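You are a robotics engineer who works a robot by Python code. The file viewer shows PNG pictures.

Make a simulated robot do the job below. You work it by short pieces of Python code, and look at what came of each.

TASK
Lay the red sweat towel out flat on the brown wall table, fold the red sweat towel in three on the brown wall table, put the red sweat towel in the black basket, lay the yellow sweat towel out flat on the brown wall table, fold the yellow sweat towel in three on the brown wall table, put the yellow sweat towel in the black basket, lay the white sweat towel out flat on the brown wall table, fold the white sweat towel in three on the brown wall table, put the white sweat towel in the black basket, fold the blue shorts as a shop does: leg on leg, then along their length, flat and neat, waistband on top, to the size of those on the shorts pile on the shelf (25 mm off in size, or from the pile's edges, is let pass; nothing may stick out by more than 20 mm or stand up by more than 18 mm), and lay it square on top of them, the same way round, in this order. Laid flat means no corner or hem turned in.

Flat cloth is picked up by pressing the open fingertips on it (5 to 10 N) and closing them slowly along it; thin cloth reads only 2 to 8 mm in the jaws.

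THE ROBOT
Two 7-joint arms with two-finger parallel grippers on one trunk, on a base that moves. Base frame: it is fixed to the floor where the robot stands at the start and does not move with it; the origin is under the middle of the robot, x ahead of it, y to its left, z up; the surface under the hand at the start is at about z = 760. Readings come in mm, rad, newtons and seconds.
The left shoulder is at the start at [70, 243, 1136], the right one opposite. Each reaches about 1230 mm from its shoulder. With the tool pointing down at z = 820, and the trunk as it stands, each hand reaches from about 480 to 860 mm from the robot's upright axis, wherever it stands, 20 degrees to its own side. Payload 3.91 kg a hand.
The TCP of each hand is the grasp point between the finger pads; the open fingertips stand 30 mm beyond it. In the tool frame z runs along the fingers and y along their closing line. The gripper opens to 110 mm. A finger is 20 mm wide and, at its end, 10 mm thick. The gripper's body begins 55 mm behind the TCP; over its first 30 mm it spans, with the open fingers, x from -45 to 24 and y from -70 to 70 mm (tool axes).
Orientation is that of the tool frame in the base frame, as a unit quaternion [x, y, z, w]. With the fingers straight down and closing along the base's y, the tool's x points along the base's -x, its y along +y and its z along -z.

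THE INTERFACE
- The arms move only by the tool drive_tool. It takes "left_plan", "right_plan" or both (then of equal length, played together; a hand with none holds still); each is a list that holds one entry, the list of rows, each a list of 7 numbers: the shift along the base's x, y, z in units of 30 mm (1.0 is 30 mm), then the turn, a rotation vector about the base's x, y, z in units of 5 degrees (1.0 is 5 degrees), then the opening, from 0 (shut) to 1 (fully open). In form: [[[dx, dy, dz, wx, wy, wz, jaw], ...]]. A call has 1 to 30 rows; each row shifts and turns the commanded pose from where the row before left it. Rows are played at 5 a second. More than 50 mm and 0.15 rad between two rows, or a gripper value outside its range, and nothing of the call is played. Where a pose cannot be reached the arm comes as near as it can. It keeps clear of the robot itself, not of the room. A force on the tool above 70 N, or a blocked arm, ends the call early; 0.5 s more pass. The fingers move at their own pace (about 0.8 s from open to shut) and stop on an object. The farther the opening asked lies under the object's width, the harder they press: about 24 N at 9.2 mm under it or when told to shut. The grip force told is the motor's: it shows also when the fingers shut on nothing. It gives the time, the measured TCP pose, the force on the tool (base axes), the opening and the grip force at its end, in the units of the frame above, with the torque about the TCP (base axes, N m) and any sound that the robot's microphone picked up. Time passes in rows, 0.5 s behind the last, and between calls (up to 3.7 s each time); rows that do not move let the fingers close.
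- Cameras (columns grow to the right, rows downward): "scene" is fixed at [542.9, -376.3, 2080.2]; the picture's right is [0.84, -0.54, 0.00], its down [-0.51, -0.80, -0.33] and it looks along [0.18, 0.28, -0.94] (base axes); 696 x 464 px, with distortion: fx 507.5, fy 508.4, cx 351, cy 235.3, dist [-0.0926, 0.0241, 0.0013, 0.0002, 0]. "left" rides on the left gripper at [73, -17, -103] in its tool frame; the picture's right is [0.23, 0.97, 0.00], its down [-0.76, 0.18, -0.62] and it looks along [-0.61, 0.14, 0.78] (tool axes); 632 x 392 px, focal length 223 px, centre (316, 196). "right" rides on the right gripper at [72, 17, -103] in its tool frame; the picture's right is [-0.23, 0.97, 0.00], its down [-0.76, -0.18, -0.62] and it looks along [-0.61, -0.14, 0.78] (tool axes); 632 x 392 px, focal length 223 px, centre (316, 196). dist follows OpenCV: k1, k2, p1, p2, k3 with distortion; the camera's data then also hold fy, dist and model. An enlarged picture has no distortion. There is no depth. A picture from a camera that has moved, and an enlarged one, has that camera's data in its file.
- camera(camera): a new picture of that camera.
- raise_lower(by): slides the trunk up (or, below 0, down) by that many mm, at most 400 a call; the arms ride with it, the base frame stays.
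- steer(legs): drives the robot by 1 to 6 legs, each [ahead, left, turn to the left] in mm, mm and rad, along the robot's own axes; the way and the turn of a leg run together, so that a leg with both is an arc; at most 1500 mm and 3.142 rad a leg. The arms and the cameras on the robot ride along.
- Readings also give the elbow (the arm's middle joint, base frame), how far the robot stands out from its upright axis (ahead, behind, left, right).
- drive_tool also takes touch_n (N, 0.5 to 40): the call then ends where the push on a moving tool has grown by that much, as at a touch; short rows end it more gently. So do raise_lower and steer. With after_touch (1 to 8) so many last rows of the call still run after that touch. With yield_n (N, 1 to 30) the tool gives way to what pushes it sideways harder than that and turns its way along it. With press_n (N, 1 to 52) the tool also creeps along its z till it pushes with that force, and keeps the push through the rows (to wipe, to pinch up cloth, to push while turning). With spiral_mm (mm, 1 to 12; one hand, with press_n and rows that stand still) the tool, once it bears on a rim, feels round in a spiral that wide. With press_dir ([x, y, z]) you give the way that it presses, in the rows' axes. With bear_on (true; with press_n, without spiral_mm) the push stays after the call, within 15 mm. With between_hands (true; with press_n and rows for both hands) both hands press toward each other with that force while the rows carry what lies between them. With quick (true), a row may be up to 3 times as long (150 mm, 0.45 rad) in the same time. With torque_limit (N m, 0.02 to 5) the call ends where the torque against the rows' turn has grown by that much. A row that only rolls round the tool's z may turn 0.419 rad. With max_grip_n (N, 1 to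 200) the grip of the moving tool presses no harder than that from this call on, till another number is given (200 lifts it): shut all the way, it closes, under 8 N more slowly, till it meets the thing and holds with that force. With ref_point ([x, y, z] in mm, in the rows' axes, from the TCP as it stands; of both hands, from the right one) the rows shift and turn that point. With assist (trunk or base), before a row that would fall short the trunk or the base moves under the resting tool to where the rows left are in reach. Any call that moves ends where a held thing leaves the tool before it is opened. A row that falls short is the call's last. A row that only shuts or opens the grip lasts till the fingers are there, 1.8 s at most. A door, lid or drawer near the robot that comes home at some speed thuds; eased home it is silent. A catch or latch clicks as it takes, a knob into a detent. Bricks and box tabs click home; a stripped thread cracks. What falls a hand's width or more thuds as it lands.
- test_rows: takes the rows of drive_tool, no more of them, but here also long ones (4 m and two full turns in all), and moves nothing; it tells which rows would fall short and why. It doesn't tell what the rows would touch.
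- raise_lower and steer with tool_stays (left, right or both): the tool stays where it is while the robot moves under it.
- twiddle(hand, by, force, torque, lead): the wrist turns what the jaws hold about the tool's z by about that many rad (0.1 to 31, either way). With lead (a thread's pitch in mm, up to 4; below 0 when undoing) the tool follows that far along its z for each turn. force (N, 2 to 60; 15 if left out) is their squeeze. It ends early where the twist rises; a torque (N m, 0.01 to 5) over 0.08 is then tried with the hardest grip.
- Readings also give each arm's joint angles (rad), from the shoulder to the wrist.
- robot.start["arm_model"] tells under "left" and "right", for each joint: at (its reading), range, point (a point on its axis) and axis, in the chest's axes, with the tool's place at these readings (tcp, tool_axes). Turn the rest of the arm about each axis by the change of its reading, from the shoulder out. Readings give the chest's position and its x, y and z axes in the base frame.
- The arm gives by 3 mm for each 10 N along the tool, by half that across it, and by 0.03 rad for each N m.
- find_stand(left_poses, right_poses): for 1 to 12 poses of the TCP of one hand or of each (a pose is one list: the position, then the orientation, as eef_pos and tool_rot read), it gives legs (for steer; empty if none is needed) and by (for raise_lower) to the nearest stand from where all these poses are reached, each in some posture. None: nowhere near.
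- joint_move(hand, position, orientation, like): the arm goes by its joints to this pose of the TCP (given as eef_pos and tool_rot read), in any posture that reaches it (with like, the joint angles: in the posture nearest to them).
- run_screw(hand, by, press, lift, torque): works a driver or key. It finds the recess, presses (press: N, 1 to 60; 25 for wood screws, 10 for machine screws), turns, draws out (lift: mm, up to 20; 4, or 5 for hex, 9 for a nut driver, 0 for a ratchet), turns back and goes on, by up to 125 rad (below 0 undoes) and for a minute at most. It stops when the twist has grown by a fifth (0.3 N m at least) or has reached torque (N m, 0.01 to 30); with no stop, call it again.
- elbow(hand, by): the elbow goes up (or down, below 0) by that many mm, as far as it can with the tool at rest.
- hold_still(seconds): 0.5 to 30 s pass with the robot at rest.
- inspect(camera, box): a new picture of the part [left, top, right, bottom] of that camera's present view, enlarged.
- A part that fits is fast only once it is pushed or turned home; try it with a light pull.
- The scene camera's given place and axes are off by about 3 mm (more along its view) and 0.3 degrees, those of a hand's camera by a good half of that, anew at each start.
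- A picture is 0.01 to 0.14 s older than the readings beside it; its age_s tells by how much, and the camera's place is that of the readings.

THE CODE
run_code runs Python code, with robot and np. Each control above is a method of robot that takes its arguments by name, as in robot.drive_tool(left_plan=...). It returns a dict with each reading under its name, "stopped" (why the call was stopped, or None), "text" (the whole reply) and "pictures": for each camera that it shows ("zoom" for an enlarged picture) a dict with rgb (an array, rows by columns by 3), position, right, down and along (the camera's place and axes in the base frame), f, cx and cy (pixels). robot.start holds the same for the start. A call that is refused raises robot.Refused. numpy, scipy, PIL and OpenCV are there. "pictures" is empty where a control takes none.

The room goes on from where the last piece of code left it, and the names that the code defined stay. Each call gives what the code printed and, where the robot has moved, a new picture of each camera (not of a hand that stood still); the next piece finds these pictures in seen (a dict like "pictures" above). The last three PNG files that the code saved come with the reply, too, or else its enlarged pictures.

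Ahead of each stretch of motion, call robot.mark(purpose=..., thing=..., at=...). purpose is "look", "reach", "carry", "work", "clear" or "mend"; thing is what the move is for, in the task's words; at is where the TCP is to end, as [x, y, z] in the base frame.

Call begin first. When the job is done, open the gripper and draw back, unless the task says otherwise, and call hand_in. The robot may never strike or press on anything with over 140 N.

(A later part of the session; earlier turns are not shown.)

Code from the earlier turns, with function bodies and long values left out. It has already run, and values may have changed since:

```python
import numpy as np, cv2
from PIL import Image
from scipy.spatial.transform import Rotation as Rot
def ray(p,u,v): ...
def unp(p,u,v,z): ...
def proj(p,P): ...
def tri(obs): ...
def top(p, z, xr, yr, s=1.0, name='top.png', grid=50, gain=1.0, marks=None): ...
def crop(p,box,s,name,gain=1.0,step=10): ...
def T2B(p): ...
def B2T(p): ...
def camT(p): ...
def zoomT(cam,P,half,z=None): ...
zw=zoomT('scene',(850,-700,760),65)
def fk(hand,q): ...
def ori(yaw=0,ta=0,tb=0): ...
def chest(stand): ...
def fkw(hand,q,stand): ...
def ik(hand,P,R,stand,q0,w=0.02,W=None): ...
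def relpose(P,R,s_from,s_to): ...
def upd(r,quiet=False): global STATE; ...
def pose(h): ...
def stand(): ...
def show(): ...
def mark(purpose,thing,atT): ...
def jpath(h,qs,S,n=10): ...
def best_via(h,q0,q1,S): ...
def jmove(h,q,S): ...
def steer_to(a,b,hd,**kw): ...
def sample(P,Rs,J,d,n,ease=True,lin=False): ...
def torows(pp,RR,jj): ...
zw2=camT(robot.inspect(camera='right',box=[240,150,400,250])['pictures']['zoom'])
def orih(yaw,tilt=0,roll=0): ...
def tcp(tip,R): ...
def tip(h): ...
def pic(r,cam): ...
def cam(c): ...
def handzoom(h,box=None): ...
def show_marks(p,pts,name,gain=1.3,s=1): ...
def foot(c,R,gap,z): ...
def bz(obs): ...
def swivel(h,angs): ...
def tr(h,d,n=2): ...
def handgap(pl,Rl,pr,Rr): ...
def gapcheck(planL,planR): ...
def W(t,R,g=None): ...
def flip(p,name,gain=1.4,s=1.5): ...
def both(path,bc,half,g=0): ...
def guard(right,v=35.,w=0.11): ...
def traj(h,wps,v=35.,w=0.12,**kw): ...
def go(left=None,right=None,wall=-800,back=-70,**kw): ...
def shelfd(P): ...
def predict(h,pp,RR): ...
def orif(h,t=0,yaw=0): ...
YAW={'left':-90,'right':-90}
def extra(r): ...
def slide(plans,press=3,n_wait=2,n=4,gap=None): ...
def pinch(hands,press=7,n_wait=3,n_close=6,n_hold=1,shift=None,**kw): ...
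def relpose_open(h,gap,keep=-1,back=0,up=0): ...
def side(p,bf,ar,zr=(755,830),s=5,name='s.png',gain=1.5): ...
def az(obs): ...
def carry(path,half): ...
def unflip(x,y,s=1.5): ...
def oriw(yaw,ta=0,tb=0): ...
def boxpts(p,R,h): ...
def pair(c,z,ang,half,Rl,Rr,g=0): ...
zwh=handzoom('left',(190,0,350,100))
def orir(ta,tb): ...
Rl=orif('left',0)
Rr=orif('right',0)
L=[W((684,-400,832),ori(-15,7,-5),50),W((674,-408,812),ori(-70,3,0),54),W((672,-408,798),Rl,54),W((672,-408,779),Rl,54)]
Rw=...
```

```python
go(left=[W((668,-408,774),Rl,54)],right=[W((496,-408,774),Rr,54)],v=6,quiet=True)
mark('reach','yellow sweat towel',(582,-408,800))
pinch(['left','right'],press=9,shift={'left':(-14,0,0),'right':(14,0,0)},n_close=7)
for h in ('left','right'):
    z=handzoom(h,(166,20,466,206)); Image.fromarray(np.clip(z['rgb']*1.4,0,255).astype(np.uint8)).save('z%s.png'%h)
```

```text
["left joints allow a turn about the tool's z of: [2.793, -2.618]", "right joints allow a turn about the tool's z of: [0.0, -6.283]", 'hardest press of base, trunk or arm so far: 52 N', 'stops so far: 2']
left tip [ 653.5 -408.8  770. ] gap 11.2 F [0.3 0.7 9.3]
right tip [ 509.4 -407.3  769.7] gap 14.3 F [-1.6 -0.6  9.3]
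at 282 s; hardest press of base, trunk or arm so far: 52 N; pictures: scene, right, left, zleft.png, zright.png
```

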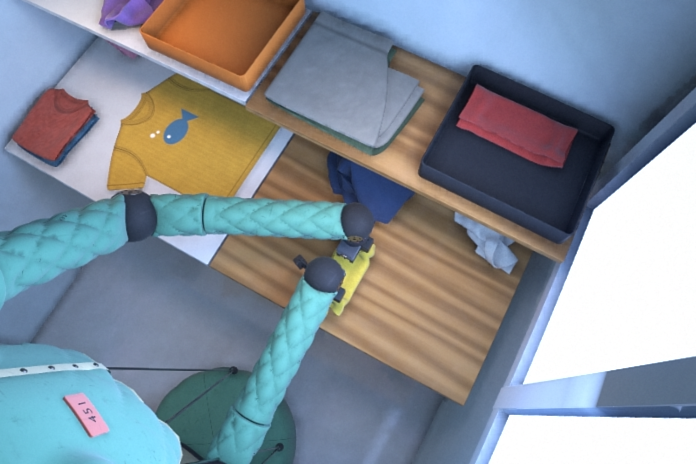

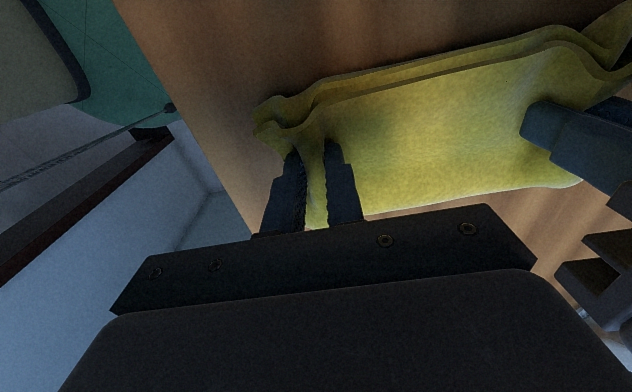

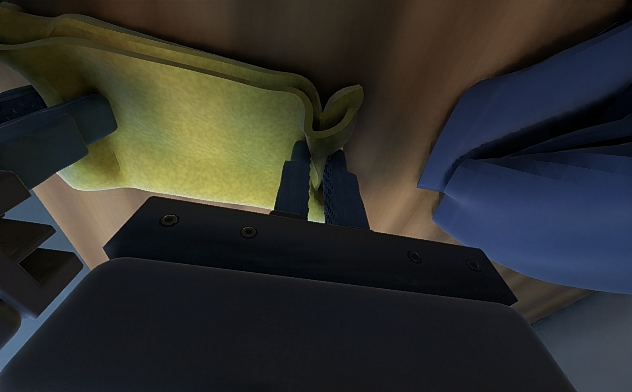

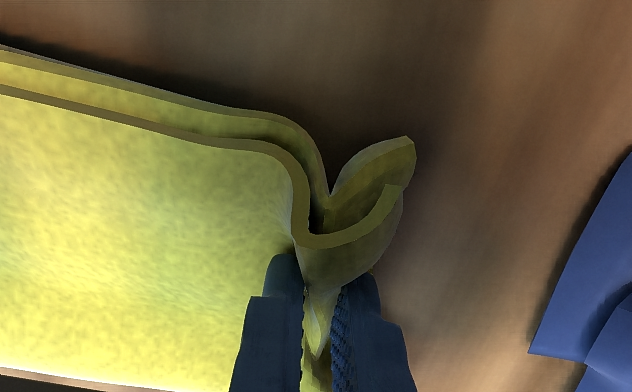

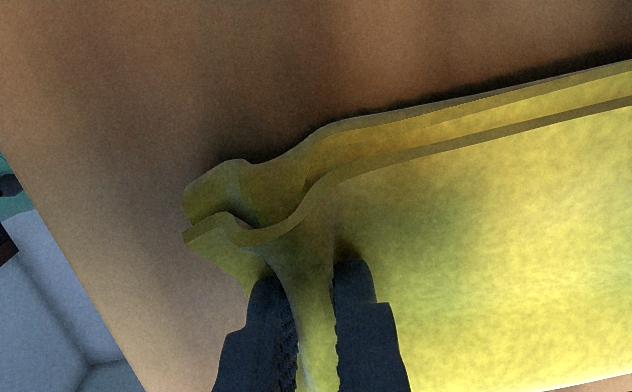

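```python
def pairpath(path,half):
    L=[];Rr_=[]
    for a,b,z,ang,t in path:
        R=orih(-90+ang,t); l,r=pair((a,b),z,ang,half,R,R,0); L.append(l);Rr_.append(r)
    return L,Rr_
path=[(581,-409,800,0,0),(572,-430,860,22,5),(575,-480,940,58,18),(628,-540,1050,88,36),(664,-560,1205,90,42),(780,-610,1245,90,38),(845,-636,1215,90,32),(850,-636,1175,90,29)]
L,Rw=pairpath(path,72.5)
go(left=L,right=Rw,dry=True,v=40,w=0.13)
print([round(handgap(l[0],l[1],r[0],r[1])) for l,r in zip(L,Rw)])
```

```text
right arm reaches b -857 elbow a [ 18.  19.  20.  21.  22.  23.  24.  26.  29.  33.  33.  36.  42.  49.
  56.  66.  84. 107. 130. 147. 173. 205. 235. 260. 285. 298. 296.]
left q min [ 0.43 -0.23 -1.11  1.28 -0.17 -1.97 -0.47] max [ 0.89  0.25 -0.67  1.92  0.67 -1.55  0.95] err [0. 0.] elbow end [ 456. -201. 1154.] arm-shelf gap 49 lowest body z 872
right q min [-0.06 -0.13 -0.33  1.62 -0.14 -1.94  0.18] max [ 0.71  0.59 -0.18  2.21  0.61 -1.49  1.58] err [0. 0.] elbow end [ 296. -778. 1123.] arm-shelf gap 175 lowest body z 872
rows 26
every row is in reach
[21, 21, 21, 21, 21, 21, 21, 21]
at 282 s; hardest press of base, trunk or arm so far: 52 N; pictures: scene
```

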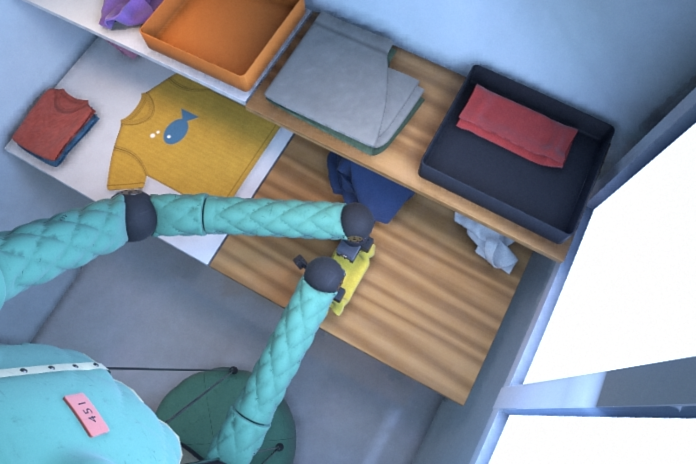

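```python
for k in (3,4,5,6,7,8):
    m,ea=guard(Rw[:k]); print(k,round(m))
go(left=L[:4],right=Rw[:4],dry=True,v=40,w=0.13)
```

```text
3 -710
4 -831
5 -856
6 -857
7 -857
8 -857
right arm reaches b -831 elbow a [18. 19. 20. 21. 22. 22. 24. 26. 28. 32. 33. 33. 37. 43. 50. 59.]
left q min [ 0.43  0.02 -1.11  1.4  -0.15 -1.8  -0.47] max [ 0.65  0.25 -0.86  1.9   0.67 -1.54  0.95] err [0. 0.] elbow end [319. -51. 993.] arm-shelf gap 49 lowest body z 871
right q min [-0.06 -0.13 -0.33  1.84 -0.14 -1.95  0.41] max [ 0.14  0.57 -0.18  2.18  0.41 -1.49  1.58] err [0. 0.] elbow end [  59. -776. 1015.] arm-shelf gap 188 lowest body z 871
rows 16
every row is in reach
at 282 s; hardest press of base, trunk or arm so far: 52 N; pictures: scene
```

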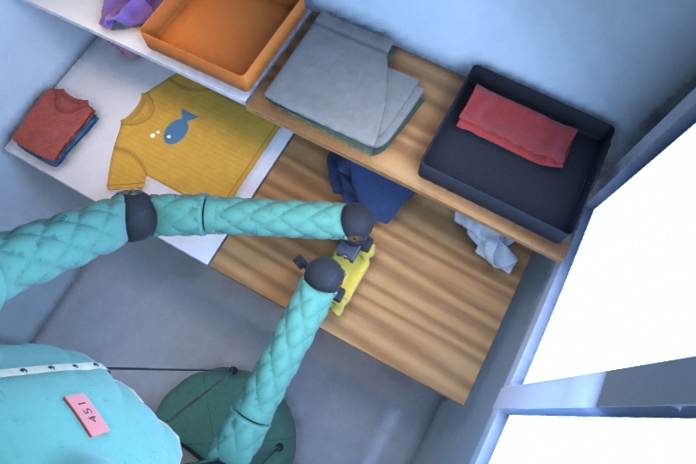

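```python
path=[(581,-409,800,0,0),(578,-412,850,22,5),(585,-420,910,58,16),(610,-440,970,90,28)]
L,Rw=pairpath(path,72.5)
go(left=L,right=Rw,dry=True,v=40,w=0.13)
mark('carry','yellow sweat towel',(596,-440,996))
go(left=L,right=Rw,v=40,w=0.13)
print(swivel('right',[-30,-20,-10,0,10,20,30]))
```

```text
right arm reaches b -778 elbow a [18. 20. 23. 25. 27. 29. 33. 38. 44. 49. 52. 55. 60. 66. 73.]
left q min [ 0.33  0.16 -1.11  1.4  -0.05 -1.78 -0.47] max [ 0.65  0.3  -0.81  1.96  0.67 -1.54  0.94] err [0. 0.] elbow end [266.  34. 966.] arm-shelf gap 49 lowest body z 871
right q min [-0.06 -0.13 -0.42  1.84 -0.14 -1.93  0.46] max [ 0.15  0.47 -0.18  2.11  0.31 -1.56  1.58] err [0. 0.] elbow end [  73. -723.  986.] arm-shelf gap 186 lowest body z 871
rows 16
every row is in reach
t 285.6 stopped None stand [ -41.9 -231.6   -7.5 1465.7]
  l tcp [ 595.1 -369.2  993.4] z [ 0.46 -0.   -0.89] y [ 0.  1. -0.] gap 9.8 g 20.2 F [-0.3 -3.   0.6] elb [274.  39. 969.] q [ 0.35  0.18 -0.83  1.97 -0.02 -1.79  0.95]
  r tcp [ 596.1 -512.6  992.5] z [ 0.47  0.   -0.88] y [0.   1.   0.01] gap 12.0 g 18.2 F [ 0.1  3.7 -0.1] elb [  76. -721.  985.] q [ 0.16  0.46 -0.42  2.11  0.3  -1.56  0.46]
["left joints allow a turn about the tool's z of: [5.411, -1.222]", "right joints allow a turn about the tool's z of: [1.745, -4.887]", 'hardest press of base, trunk or arm so far: 52 N', 'stops so far: 2']
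[(-30, array([ 156., -873., 1126.])), (-20, array([ 125., -831., 1071.])), (-10, array([  99., -779., 1024.])), (0, array([  79., -718.,  984.])), (10, array([  64., -650.,  954.])), (20, array([  56., -578.,  935.])), (30, array([  55., -503.,  927.]))]
at 286 s; hardest press of base, trunk or arm so far: 52 N; pictures: scene, right, left
```

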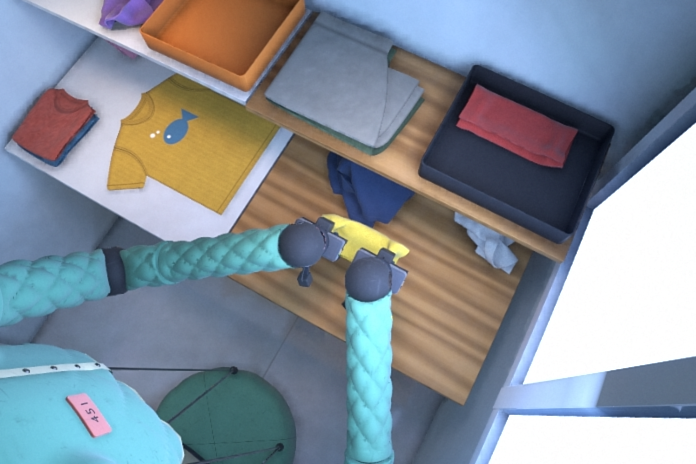

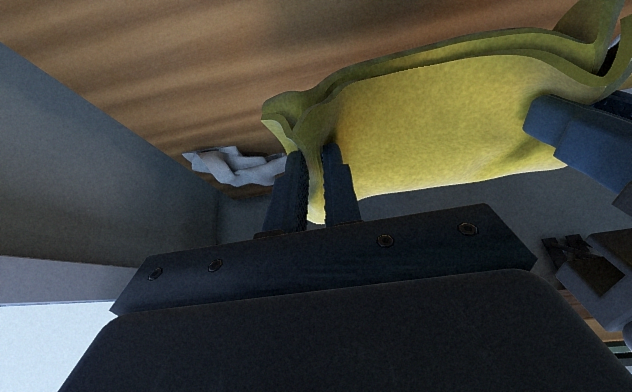

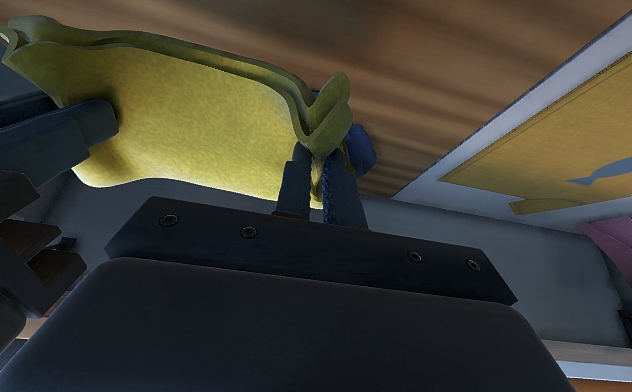

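```python
r=robot.elbow(hand='right',by=-48); upd(r,True); show()
path=[(636,-500,1070,90,37),(664,-560,1205,90,42),(780,-610,1245,90,38),(845,-636,1215,90,32),(850,-636,1175,90,29)]
L,Rw=pairpath(path,71.5)
go(left=L,right=Rw,dry=True,v=40,w=0.13)
```

```text
t 287.1 stopped None stand [ -42.  -231.7   -7.5 1466. ]
  l tcp [ 595.1 -369.   993.6] z [ 0.46 -0.   -0.89] y [ 0.  1. -0.] gap 9.8 g 20.3 F [-0.3 -3.4  0.7] elb [274.  39. 969.] q [ 0.35  0.18 -0.83  1.97 -0.02 -1.79  0.95]
  r tcp [ 596.5 -513.2  992.8] z [ 0.47  0.   -0.88] y [0.   1.   0.01] gap 12.3 g 18.1 F [ 0.3  4.1 -0.2] elb [  56. -601.  940.] q [ 0.07  0.22 -0.22  2.11  0.16 -1.62  0.2 ]
right arm reaches b -782 elbow a [ 61.  71.  83. 103. 126. 150. 168. 193. 227. 259. 285. 309. 321. 316.]
left q min [ 0.36 -0.23 -0.89  1.28 -0.16 -1.97  0.83] max [ 0.9   0.16 -0.69  1.96  0.03 -1.75  0.96] err [0. 0.] elbow end [ 460. -197. 1156.] arm-shelf gap 154 lowest body z 1041
right q min [ 0.07  0.23 -0.21  1.62  0.18 -1.79  0.01] max [ 0.67  0.34 -0.01  2.22  0.42 -1.62  0.19] err [0. 0.] elbow end [ 316. -697. 1083.] arm-shelf gap 163 lowest body z 1041
rows 15
every row is in reach
at 287 s; hardest press of base, trunk or arm so far: 52 N; pictures: scene
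```

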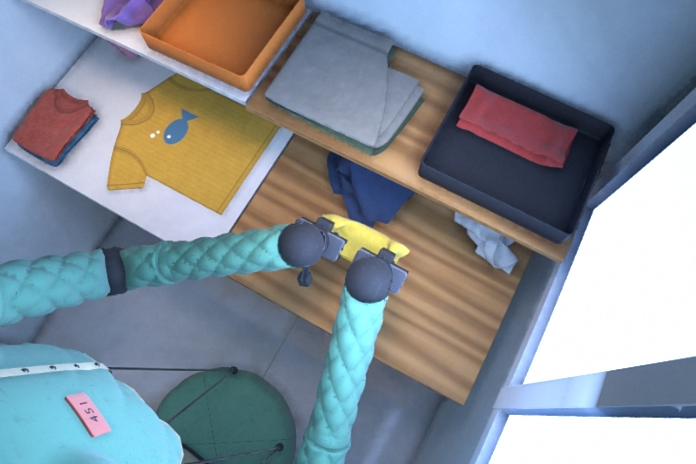

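```python
path=[(636,-500,1070,90,37),(664,-560,1205,90,42),(780,-610,1245,90,38),(843,-636,1215,90,32),(848,-636,1178,90,28)]
L,Rw=pairpath(path,71.5)
mark('carry','yellow sweat towel',(835,-636,1162))
go(left=L,right=Rw,v=38,w=0.13,tail=1)
zs=zoomT('scene',(880,-640,1130),110); Image.fromarray(np.clip(zs['rgb']*1.3,0,255).astype(np.uint8)).save('zs.png')
```

```text
t 291.0 stopped None stand [ -41.9 -231.6   -7.5 1466.2]
  l tcp [ 832.8 -566.1 1200.7] z [ 0.46 -0.   -0.89] y [ 0.  1. -0.] gap 9.8 g 20.4 F [-0.5 -2.4  0.7] elb [ 462. -194. 1157.] q [ 0.88 -0.22 -0.68  1.32  0.04 -1.79  0.83]
  r tcp [ 834.5 -708.5 1199.8] z [ 0.47  0.   -0.88] y [0. 1. 0.] gap 12.0 g 17.4 F [ 0.1  2.8 -0.1] elb [ 319. -696. 1086.] q [ 0.67  0.32 -0.1   1.65  0.4  -1.77  0.02]
["left joints allow a turn about the tool's z of: [4.363, -0.524]", "right joints allow a turn about the tool's z of: [2.618, -3.491]", 'hardest press of base, trunk or arm so far: 52 N', 'stops so far: 2']
at 291 s; hardest press of base, trunk or arm so far: 52 N; pictures: scene, right, left, zs.png
```

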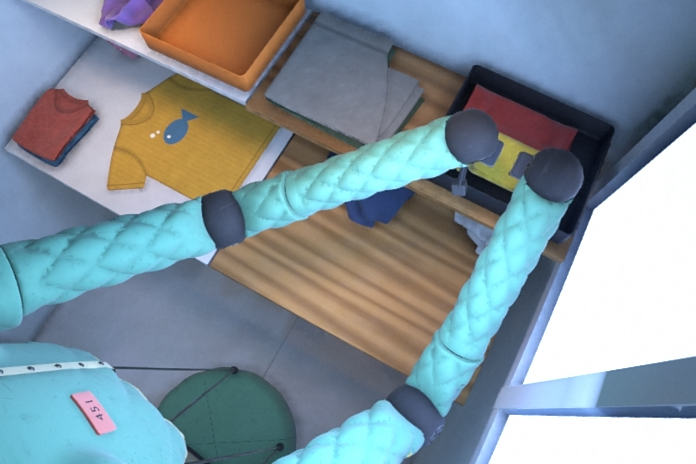

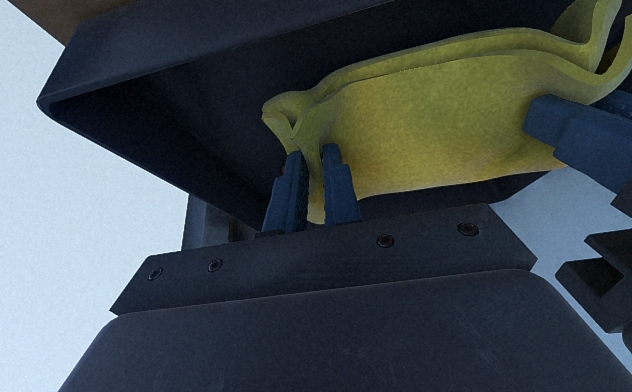

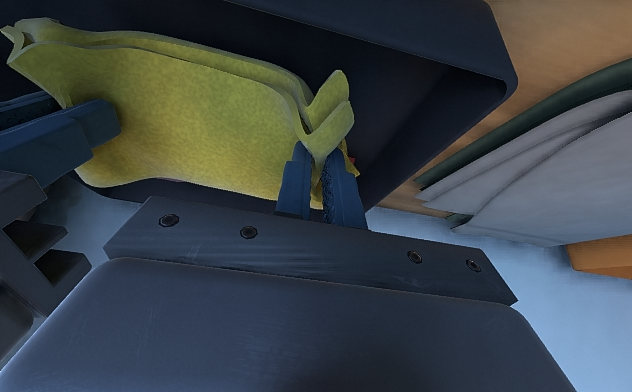

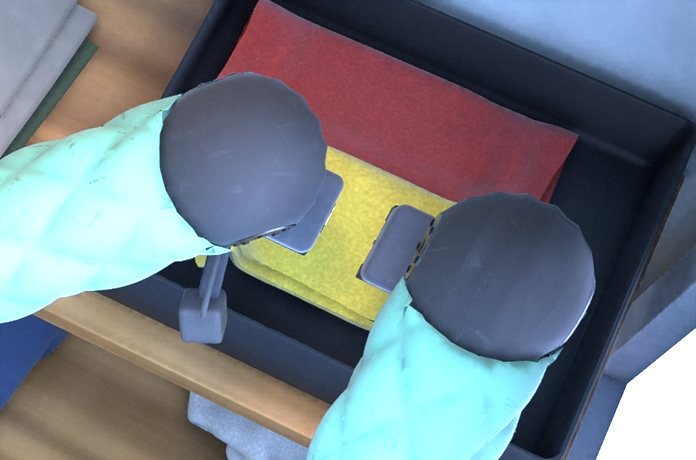

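```python
L,Rw=pairpath([(849,-636,1155,90,24),(850,-636,1137,90,22)],71.5)
go(left=L,right=Rw,v=10,w=0.06,touch_n=3,tail=1)
print(tip('left').round(1),tip('right').round(1))
```

```text
t 293.1 stopped stopped in row 6 (left hand): the force on the tool changed by as much as was asked; the commanded pose now lies on the row's line, as far along as the tool got stand [ -41.9 -231.6   -7.5 1466.1]
  l tcp [ 836.  -565.7 1170.8] z [ 0.38  0.   -0.93] y [0. 1. 0.] gap 9.8 g 20.4 F [-0.3 -2.2  0.8] elb [ 457. -201. 1155.] q [ 0.88 -0.23 -0.65  1.26  0.08 -1.8   0.81]
  r tcp [ 837.7 -707.5 1169.9] z [ 0.39  0.   -0.92] y [0. 1. 0.] gap 12.0 g 17.5 F [0.1 2.3 0. ] elb [ 321. -695. 1087.] q [ 0.67  0.32 -0.12  1.59  0.4  -1.8   0.02]
["left joints allow a turn about the tool's z of: [4.363, -0.524]", "right joints allow a turn about the tool's z of: [2.618, -3.491]", 'hardest press of base, trunk or arm so far: 52 N', 'stops so far: 2', "stopped in row 6 (left hand): the force on the tool changed by as much as was asked; the commanded pose now lies on the row's line, as far along as the tool got"]
[ 847.4 -565.7 1143. ] [ 849.4 -707.5 1142.3]
at 293 s; hardest press of base, trunk or arm so far: 52 N; pictures: scene, right, left
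```

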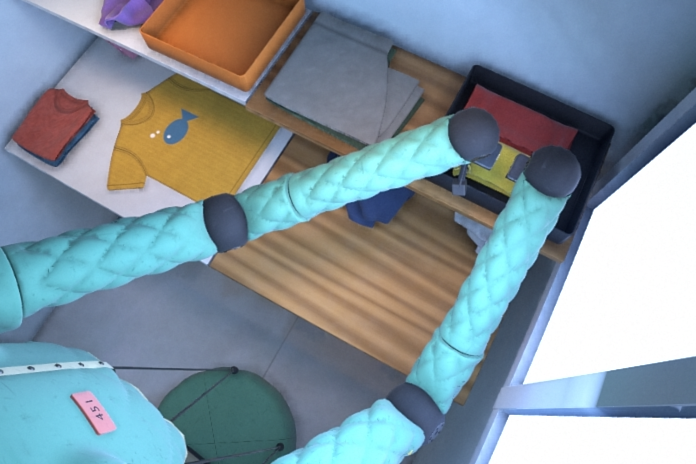

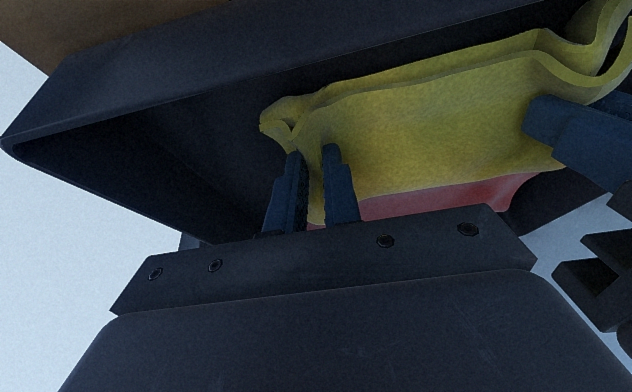

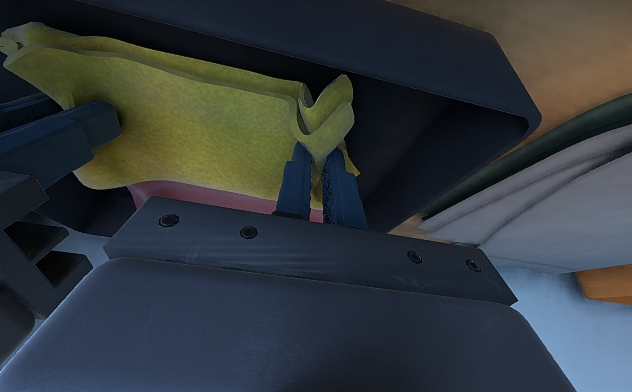

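```python
mark('clear','yellow sweat towel',(800,-636,1250))
R=orih(0,22)
go(left=[W((848,-548,1140),R,48)],right=[W((850,-725,1139),R,48)],n=5,ease=False,tail=1,wall=-812,quiet=True)
go(left=[W((846,-548,1165),orih(0,25),48),W((835,-548,1215),orih(0,32),48)],right=[W((848,-722,1165),orih(0,25),48),W((835,-712,1215),orih(0,32),48)],v=25,wall=-812)
```

```text
["left joints allow a turn about the tool's z of: [4.363, -0.524]", "right joints allow a turn about the tool's z of: [3.316, -3.316]", 'hardest press of base, trunk or arm so far: 52 N', 'stops so far: 2']
t 296.9 stopped None stand [ -41.9 -231.6   -7.5 1466.2]
  l tcp [ 819.9 -545.4 1241.3] z [ 0.53 -0.   -0.85] y [-0.  1. -0.] gap 47.6 g 0.0 F [-0.3  0.9  0.8] elb [ 464. -181. 1152.] q [ 0.88 -0.19 -0.68  1.44  0.   -1.83  0.82]
  r tcp [ 819.5 -711.7 1242.2] z [ 0.52 -0.   -0.85] y [ 0.  1. -0.] gap 48.2 g 0.0 F [ 0.   0.  -0.1] elb [ 318. -704. 1091.] q [ 0.68  0.34 -0.08  1.72  0.42 -1.78  0.03]
["left joints allow a turn about the tool's z of: [4.538, -0.698]", "right joints allow a turn about the tool's z of: [2.793, -3.491]", 'hardest press of base, trunk or arm so far: 52 N', 'stops so far: 2']
at 297 s; hardest press of base, trunk or arm so far: 52 N; pictures: scene, right, left
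```

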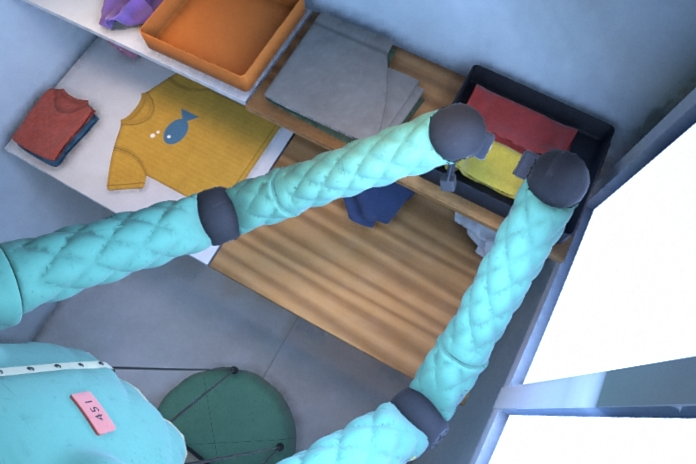

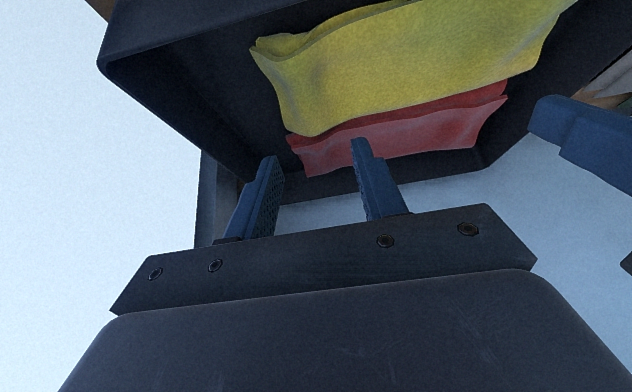

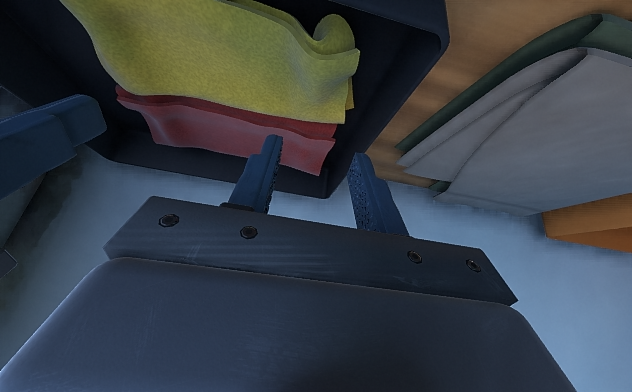

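```python
plB=cam('left'); prB=cam('right')
z=handzoom('left',(50,0,400,217)); Image.fromarray(np.clip(z['rgb']*1.5,0,255).astype(np.uint8)).save('z1.png')
zpile4=handzoom('left',(372,0,632,240)); Image.fromarray(np.clip(zpile4['rgb']*1.5,0,255).astype(np.uint8)).save('z2.png')
z=handzoom('right',(230,0,580,217)); Image.fromarray(np.clip(z['rgb']*1.5,0,255).astype(np.uint8)).save('z3.png')
```

```text
at 297 s; hardest press of base, trunk or arm so far: 52 N; pictures: z1.png, z2.png, z3.png
```

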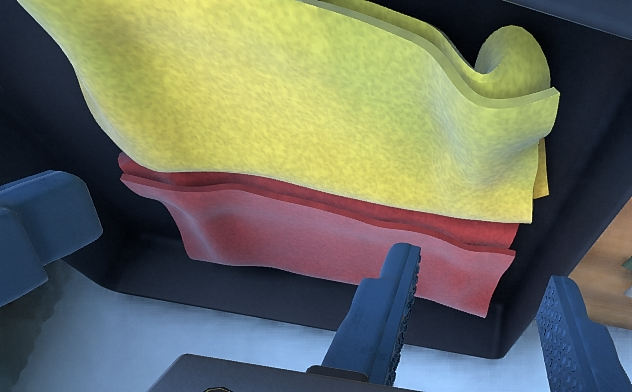

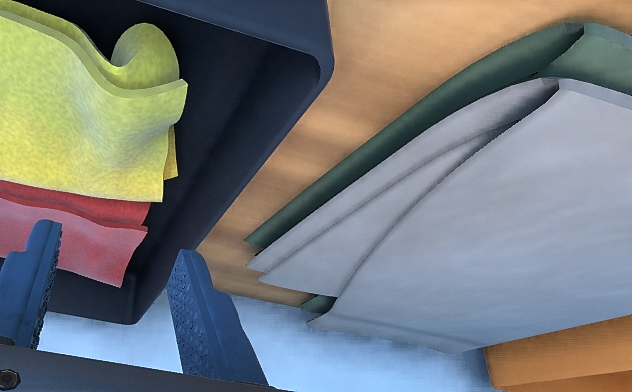

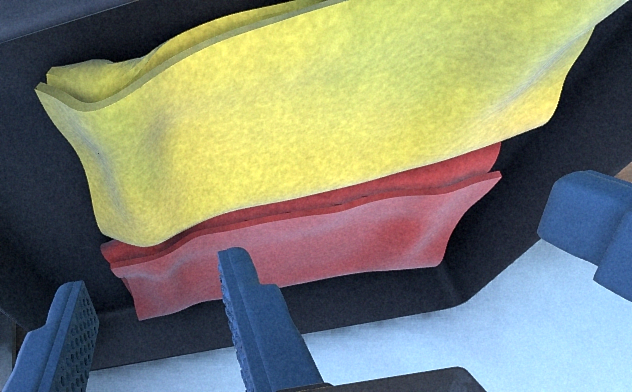

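```python
top(plB,1135,(760,960),(-680,-470),s=4,name='t1.png',grid=20,gain=1.5)
top(prB,1135,(760,960),(-800,-500),s=3,name='t2.png',grid=20,gain=1.5)
zs=zoomT('scene',(880,-640,1130),110); top(zs,1135,(740,1060),(-840,-460),s=2.5,name='t3.png',grid=20,gain=1.3);
```

```text
at 297 s; hardest press of base, trunk or arm so far: 52 N; pictures: t1.png, t2.png, t3.png
```

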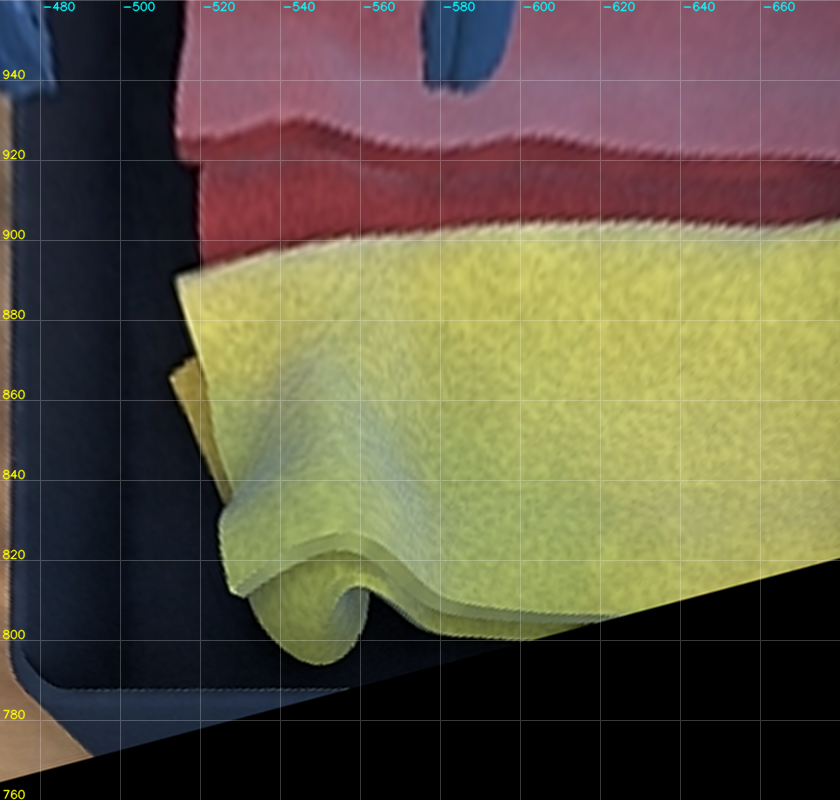

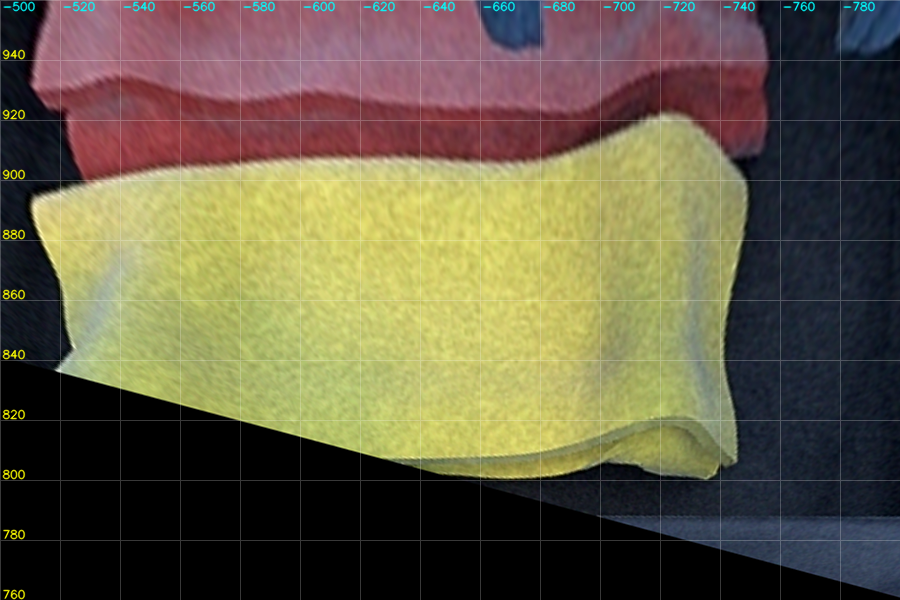

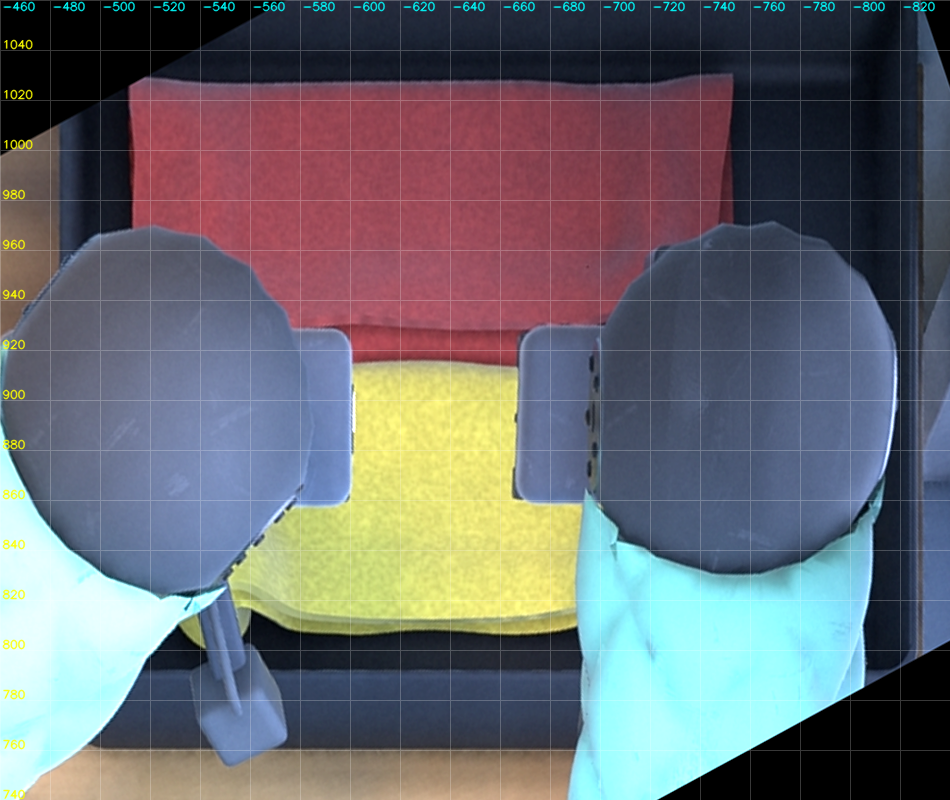

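```python
mark('work','yellow sweat towel',(841,-633,1163))
R=orih(0,22)
go(left=[W((846,-558,1175),orih(0,26),48),W((852,-561,1139),R,48)],right=[W((846,-706,1175),orih(0,26),48),W((852,-705,1139),R,48)],v=22,quiet=True)
slide({'left':(0,8,0),'right':(0,-7,0)},press=3.5,n_wait=3,n=4,gap=63)
mark('clear','yellow sweat towel',(800,-636,1250))
go(left=[W((848,-553,1170),orih(0,25),63),W((828,-548,1215),orih(0,33),56)],right=[W((848,-712,1170),orih(0,25),63),W((828,-706,1215),orih(0,33),56)],v=25,wall=-812)
```

```text
["left joints allow a turn about the tool's z of: [4.363, -0.524]", "right joints allow a turn about the tool's z of: [2.967, -3.491]", 'hardest press of base, trunk or arm so far: 52 N', 'stops so far: 2']
left tip [ 852.5 -550.2 1133.4] [-0.1  0.   0.7]
right tip [ 852.1 -711.1 1130.7] [-0.4  0.6  0.5]
t 302.1 stopped None stand [ -41.9 -231.6   -7.5 1466.5]
  l tcp [ 812.8 -548.  1239.9] z [ 0.54  0.   -0.84] y [0.   1.   0.01] gap 57.7 g 0.0 F [-0.8  0.1  1. ] elb [ 461. -181. 1149.] q [ 0.87 -0.19 -0.7   1.45 -0.01 -1.84  0.82]
  r tcp [ 811.8 -706.5 1239.9] z [ 0.55 -0.01 -0.84] y [ 0.    1.   -0.01] gap 57.4 g 0.1 F [ 0.2 -0.   0.1] elb [ 308. -706. 1083.] q [ 0.65  0.34 -0.08  1.75  0.42 -1.76  0.04]
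["left joints allow a turn about the tool's z of: [4.538, -0.524]", "right joints allow a turn about the tool's z of: [2.618, -3.491]", 'hardest press of base, trunk or arm so far: 52 N', 'stops so far: 2']
at 302 s; hardest press of base, trunk or arm so far: 52 N; pictures: scene, right, left
```

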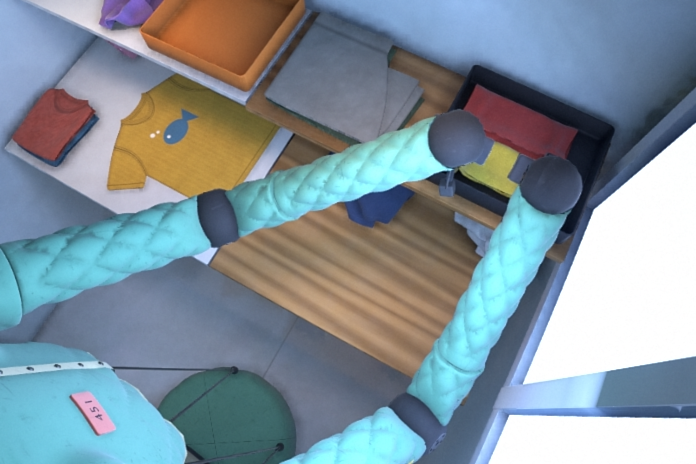

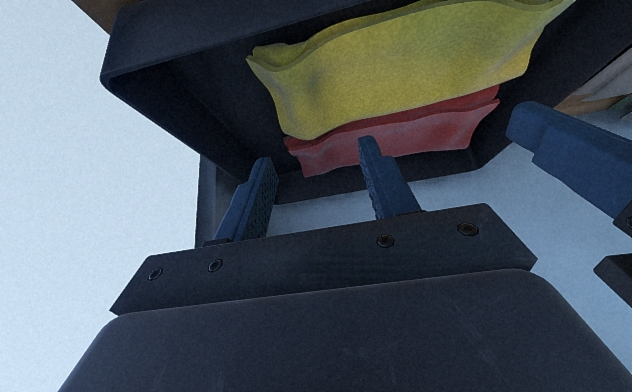

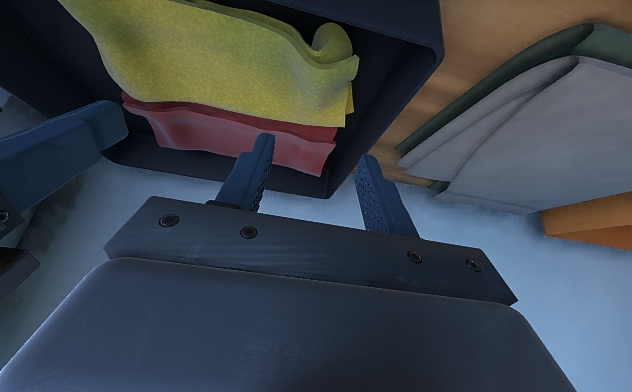

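```python
for n_,p_ in (('zw',zw),('zw2',zw2),('zwh',zwh)):
    print(n_,p_['position'].round(),p_['rgb'].shape,round(p_['f']))
Image.fromarray(zw['rgb']).save('z1.png'); Image.fromarray(np.clip(zw2['rgb']*1.0,0,255).astype(np.uint8)).save('z2.png'); Image.fromarray(np.clip(zwh['rgb']*1.4,0,255).astype(np.uint8)).save('z3.png')
```

```text
zw [ 293. -592. 2080.] (460, 696, 3) 2664
zw2 [ 546. -660.  985.] (392, 632, 3) 873
zwh [ 565. -641. 1164.] (392, 632, 3) 873
at 302 s; hardest press of base, trunk or arm so far: 52 N; pictures: z1.png, z2.png, z3.png
```

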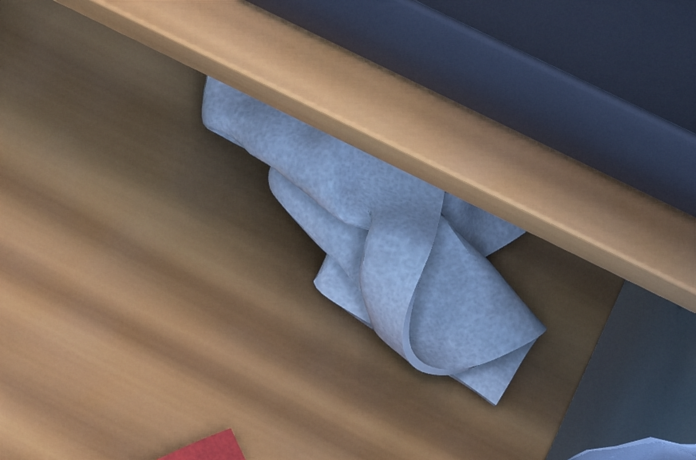

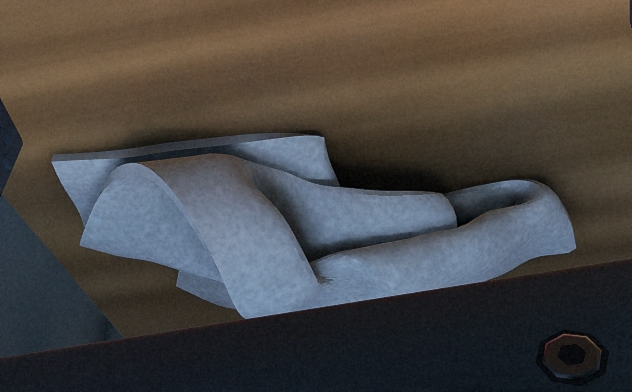

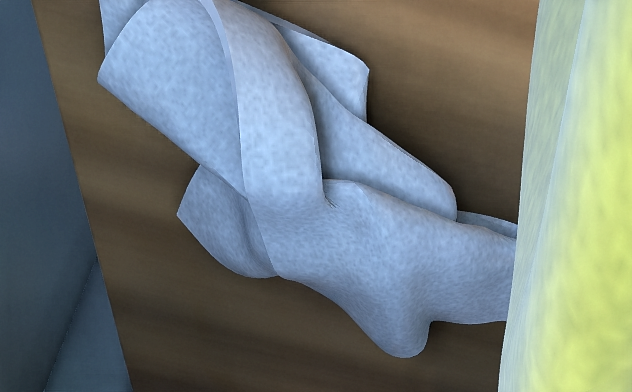

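```python
ims=[top(p_,770,(760,1020),(-850,-560),s=2.4,name=None,grid=0,gain=g) for p_,g in ((zw,1.1),(zw2,1.6),(zwh,1.2))]
top(zw,770,(760,1020),(-850,-560),s=3,name='t1.png',grid=20,gain=1.1)
top(zw2,770,(760,1020),(-850,-560),s=3,name='t2.png',grid=20,gain=1.6)
top(zwh,770,(760,1020),(-850,-560),s=3,name='t3.png',grid=20,gain=1.2);
```

```text
at 302 s; hardest press of base, trunk or arm so far: 52 N; pictures: t1.png, t2.png, t3.png
```

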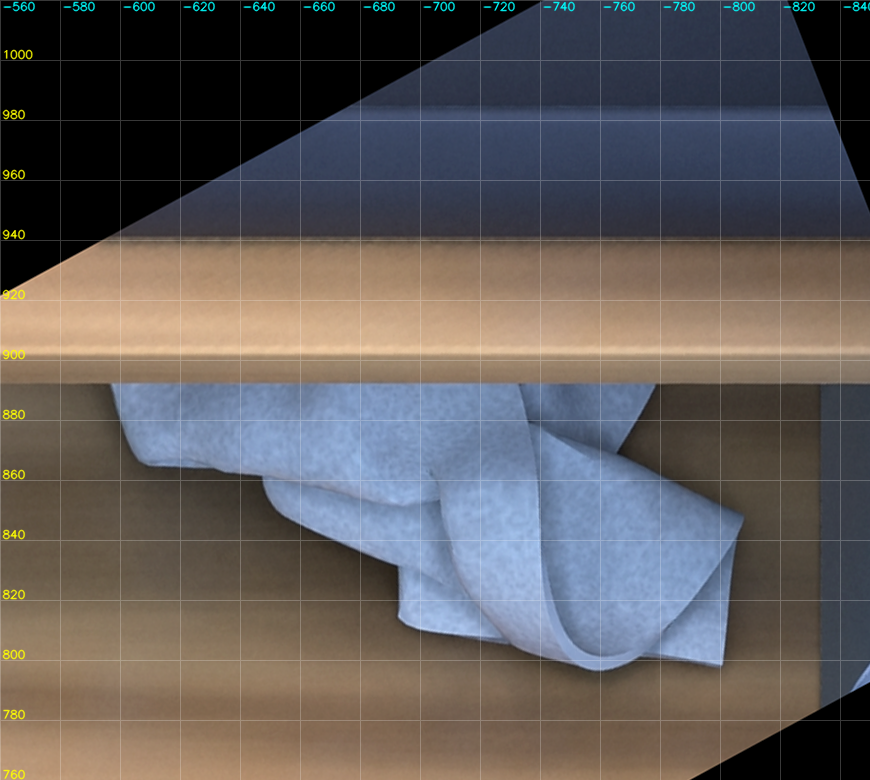

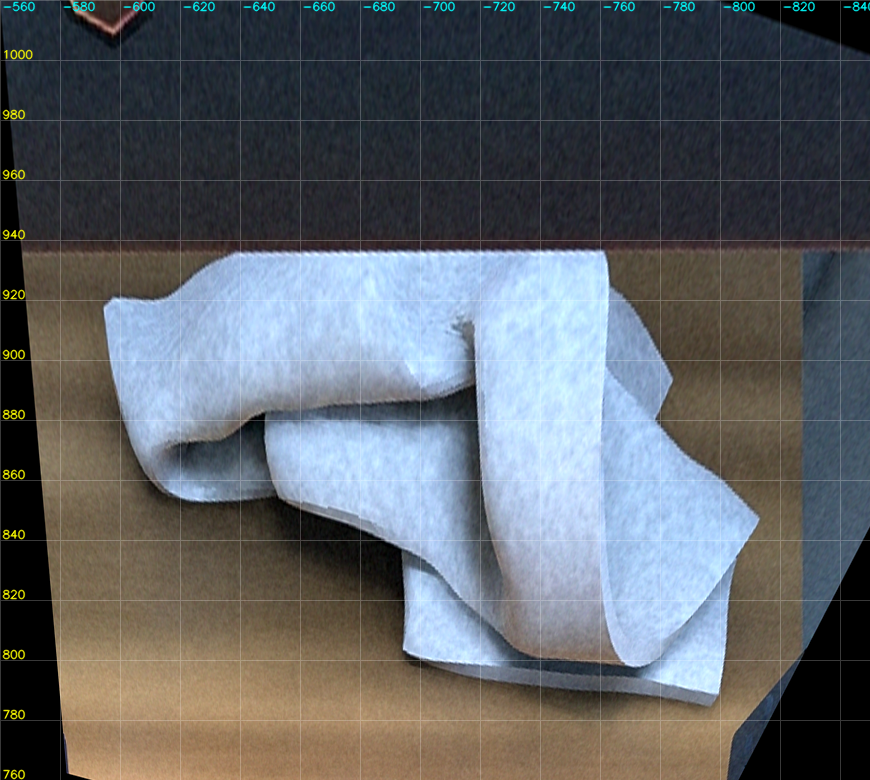

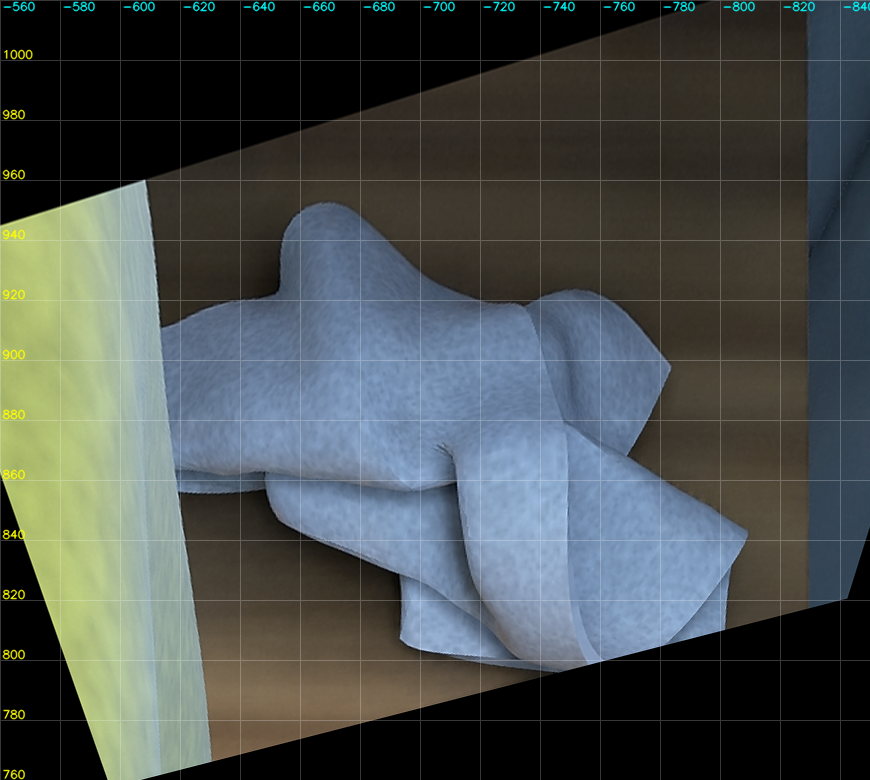

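```python
L=[W((720,-520,1215),orih(0,42),45),W((650,-470,1120),orih(-5,42),45),W((660,-440,980),orih(-20,34),45),W((700,-450,900),orih(-35,28),45)]
Rw=[W((720,-695,1215),orih(0,42),45),W((655,-680,1120),orih(0,42),45),W((680,-680,970),orih(0,34),45),W((750,-695,860),orih(0,27),45)]
go(left=L,right=Rw,dry=True,v=42,w=0.13); gapcheck(L,Rw)
```

```text
right arm reaches b -778 elbow a [271. 238. 209. 180. 139. 104.  89.  80.  76.  77.  83.  97. 118. 143.]
left q min [ 0.45 -0.19 -0.91  1.47 -0.15 -1.9   0.46] max [ 0.84  0.2  -0.72  1.93  0.32 -1.36  0.9 ] err [0. 0.] elbow end [ 352.   43. 1012.] arm-shelf gap 77 lowest body z 961
right q min [ 0.13  0.29 -0.07  1.57  0.33 -1.75 -0.06] max [ 0.6   0.37  0.07  2.14  0.45 -1.34  0.06] err [0. 0.] elbow end [ 143. -652.  973.] arm-shelf gap 47 lowest body z 923
rows 15
every row is in reach
hand gaps [34, 38, 44, 50, 59, 71, 83, 94, 106, 116, 122, 124, 127, 130, 134]
at 302 s; hardest press of base, trunk or arm so far: 52 N; pictures: scene
```

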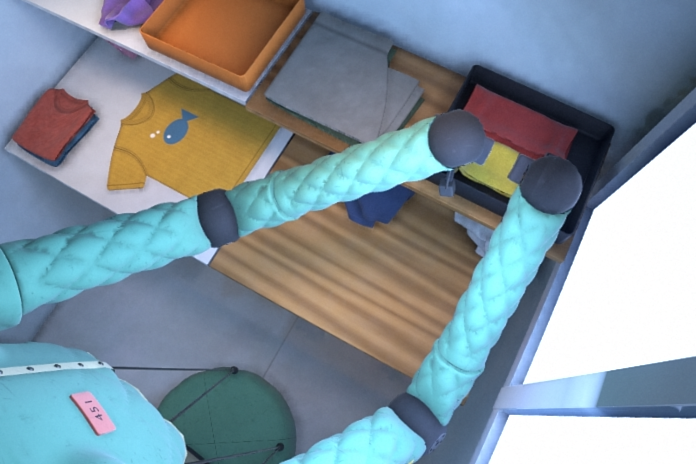

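```python
mark('reach','white sweat towel',(736,-695,887))
go(left=L,right=Rw,v=42,w=0.13,tail=1)
pw1=handzoom('right',(180,30,500,228)); Image.fromarray(np.clip(pw1['rgb']*1.5,0,255).astype(np.uint8)).save('z1.png')
pl=cam('left'); print(proj(pl,np.array([870,-700,780.])))
zs=zoomT('scene',(880,-640,1130),110); top(zs,1135,(740,1060),(-840,-460),s=2,name='t3.png',grid=20,gain=1.3);
```

```text
t 305.8 stopped None stand [ -42.  -231.5   -7.5 1466.3]
  l tcp [ 688.5 -441.5  927.5] z [ 0.39 -0.27 -0.88] y [0.57 0.82 0.  ] gap 44.5 g 0.1 F [0.  0.4 0.5] elb [ 351.   38. 1011.] q [ 0.52  0.2  -0.91  1.67  0.3  -1.38  0.46]
  r tcp [ 735.9 -694.5  887.6] z [ 0.46 -0.   -0.89] y [-0.  1. -0.] gap 44.2 g 0.1 F [0.  0.1 0. ] elb [ 143. -660.  975.] q [ 0.26  0.3  -0.09  1.6   0.34 -1.34 -0.04]
["left joints allow a turn about the tool's z of: [4.712, -1.396]", "right joints allow a turn about the tool's z of: [1.745, -3.665]", 'hardest press of base, trunk or arm so far: 52 N', 'stops so far: 2']
[240.25 173.83]
at 306 s; hardest press of base, trunk or arm so far: 52 N; pictures: scene, right, left, z1.png, t3.png
```

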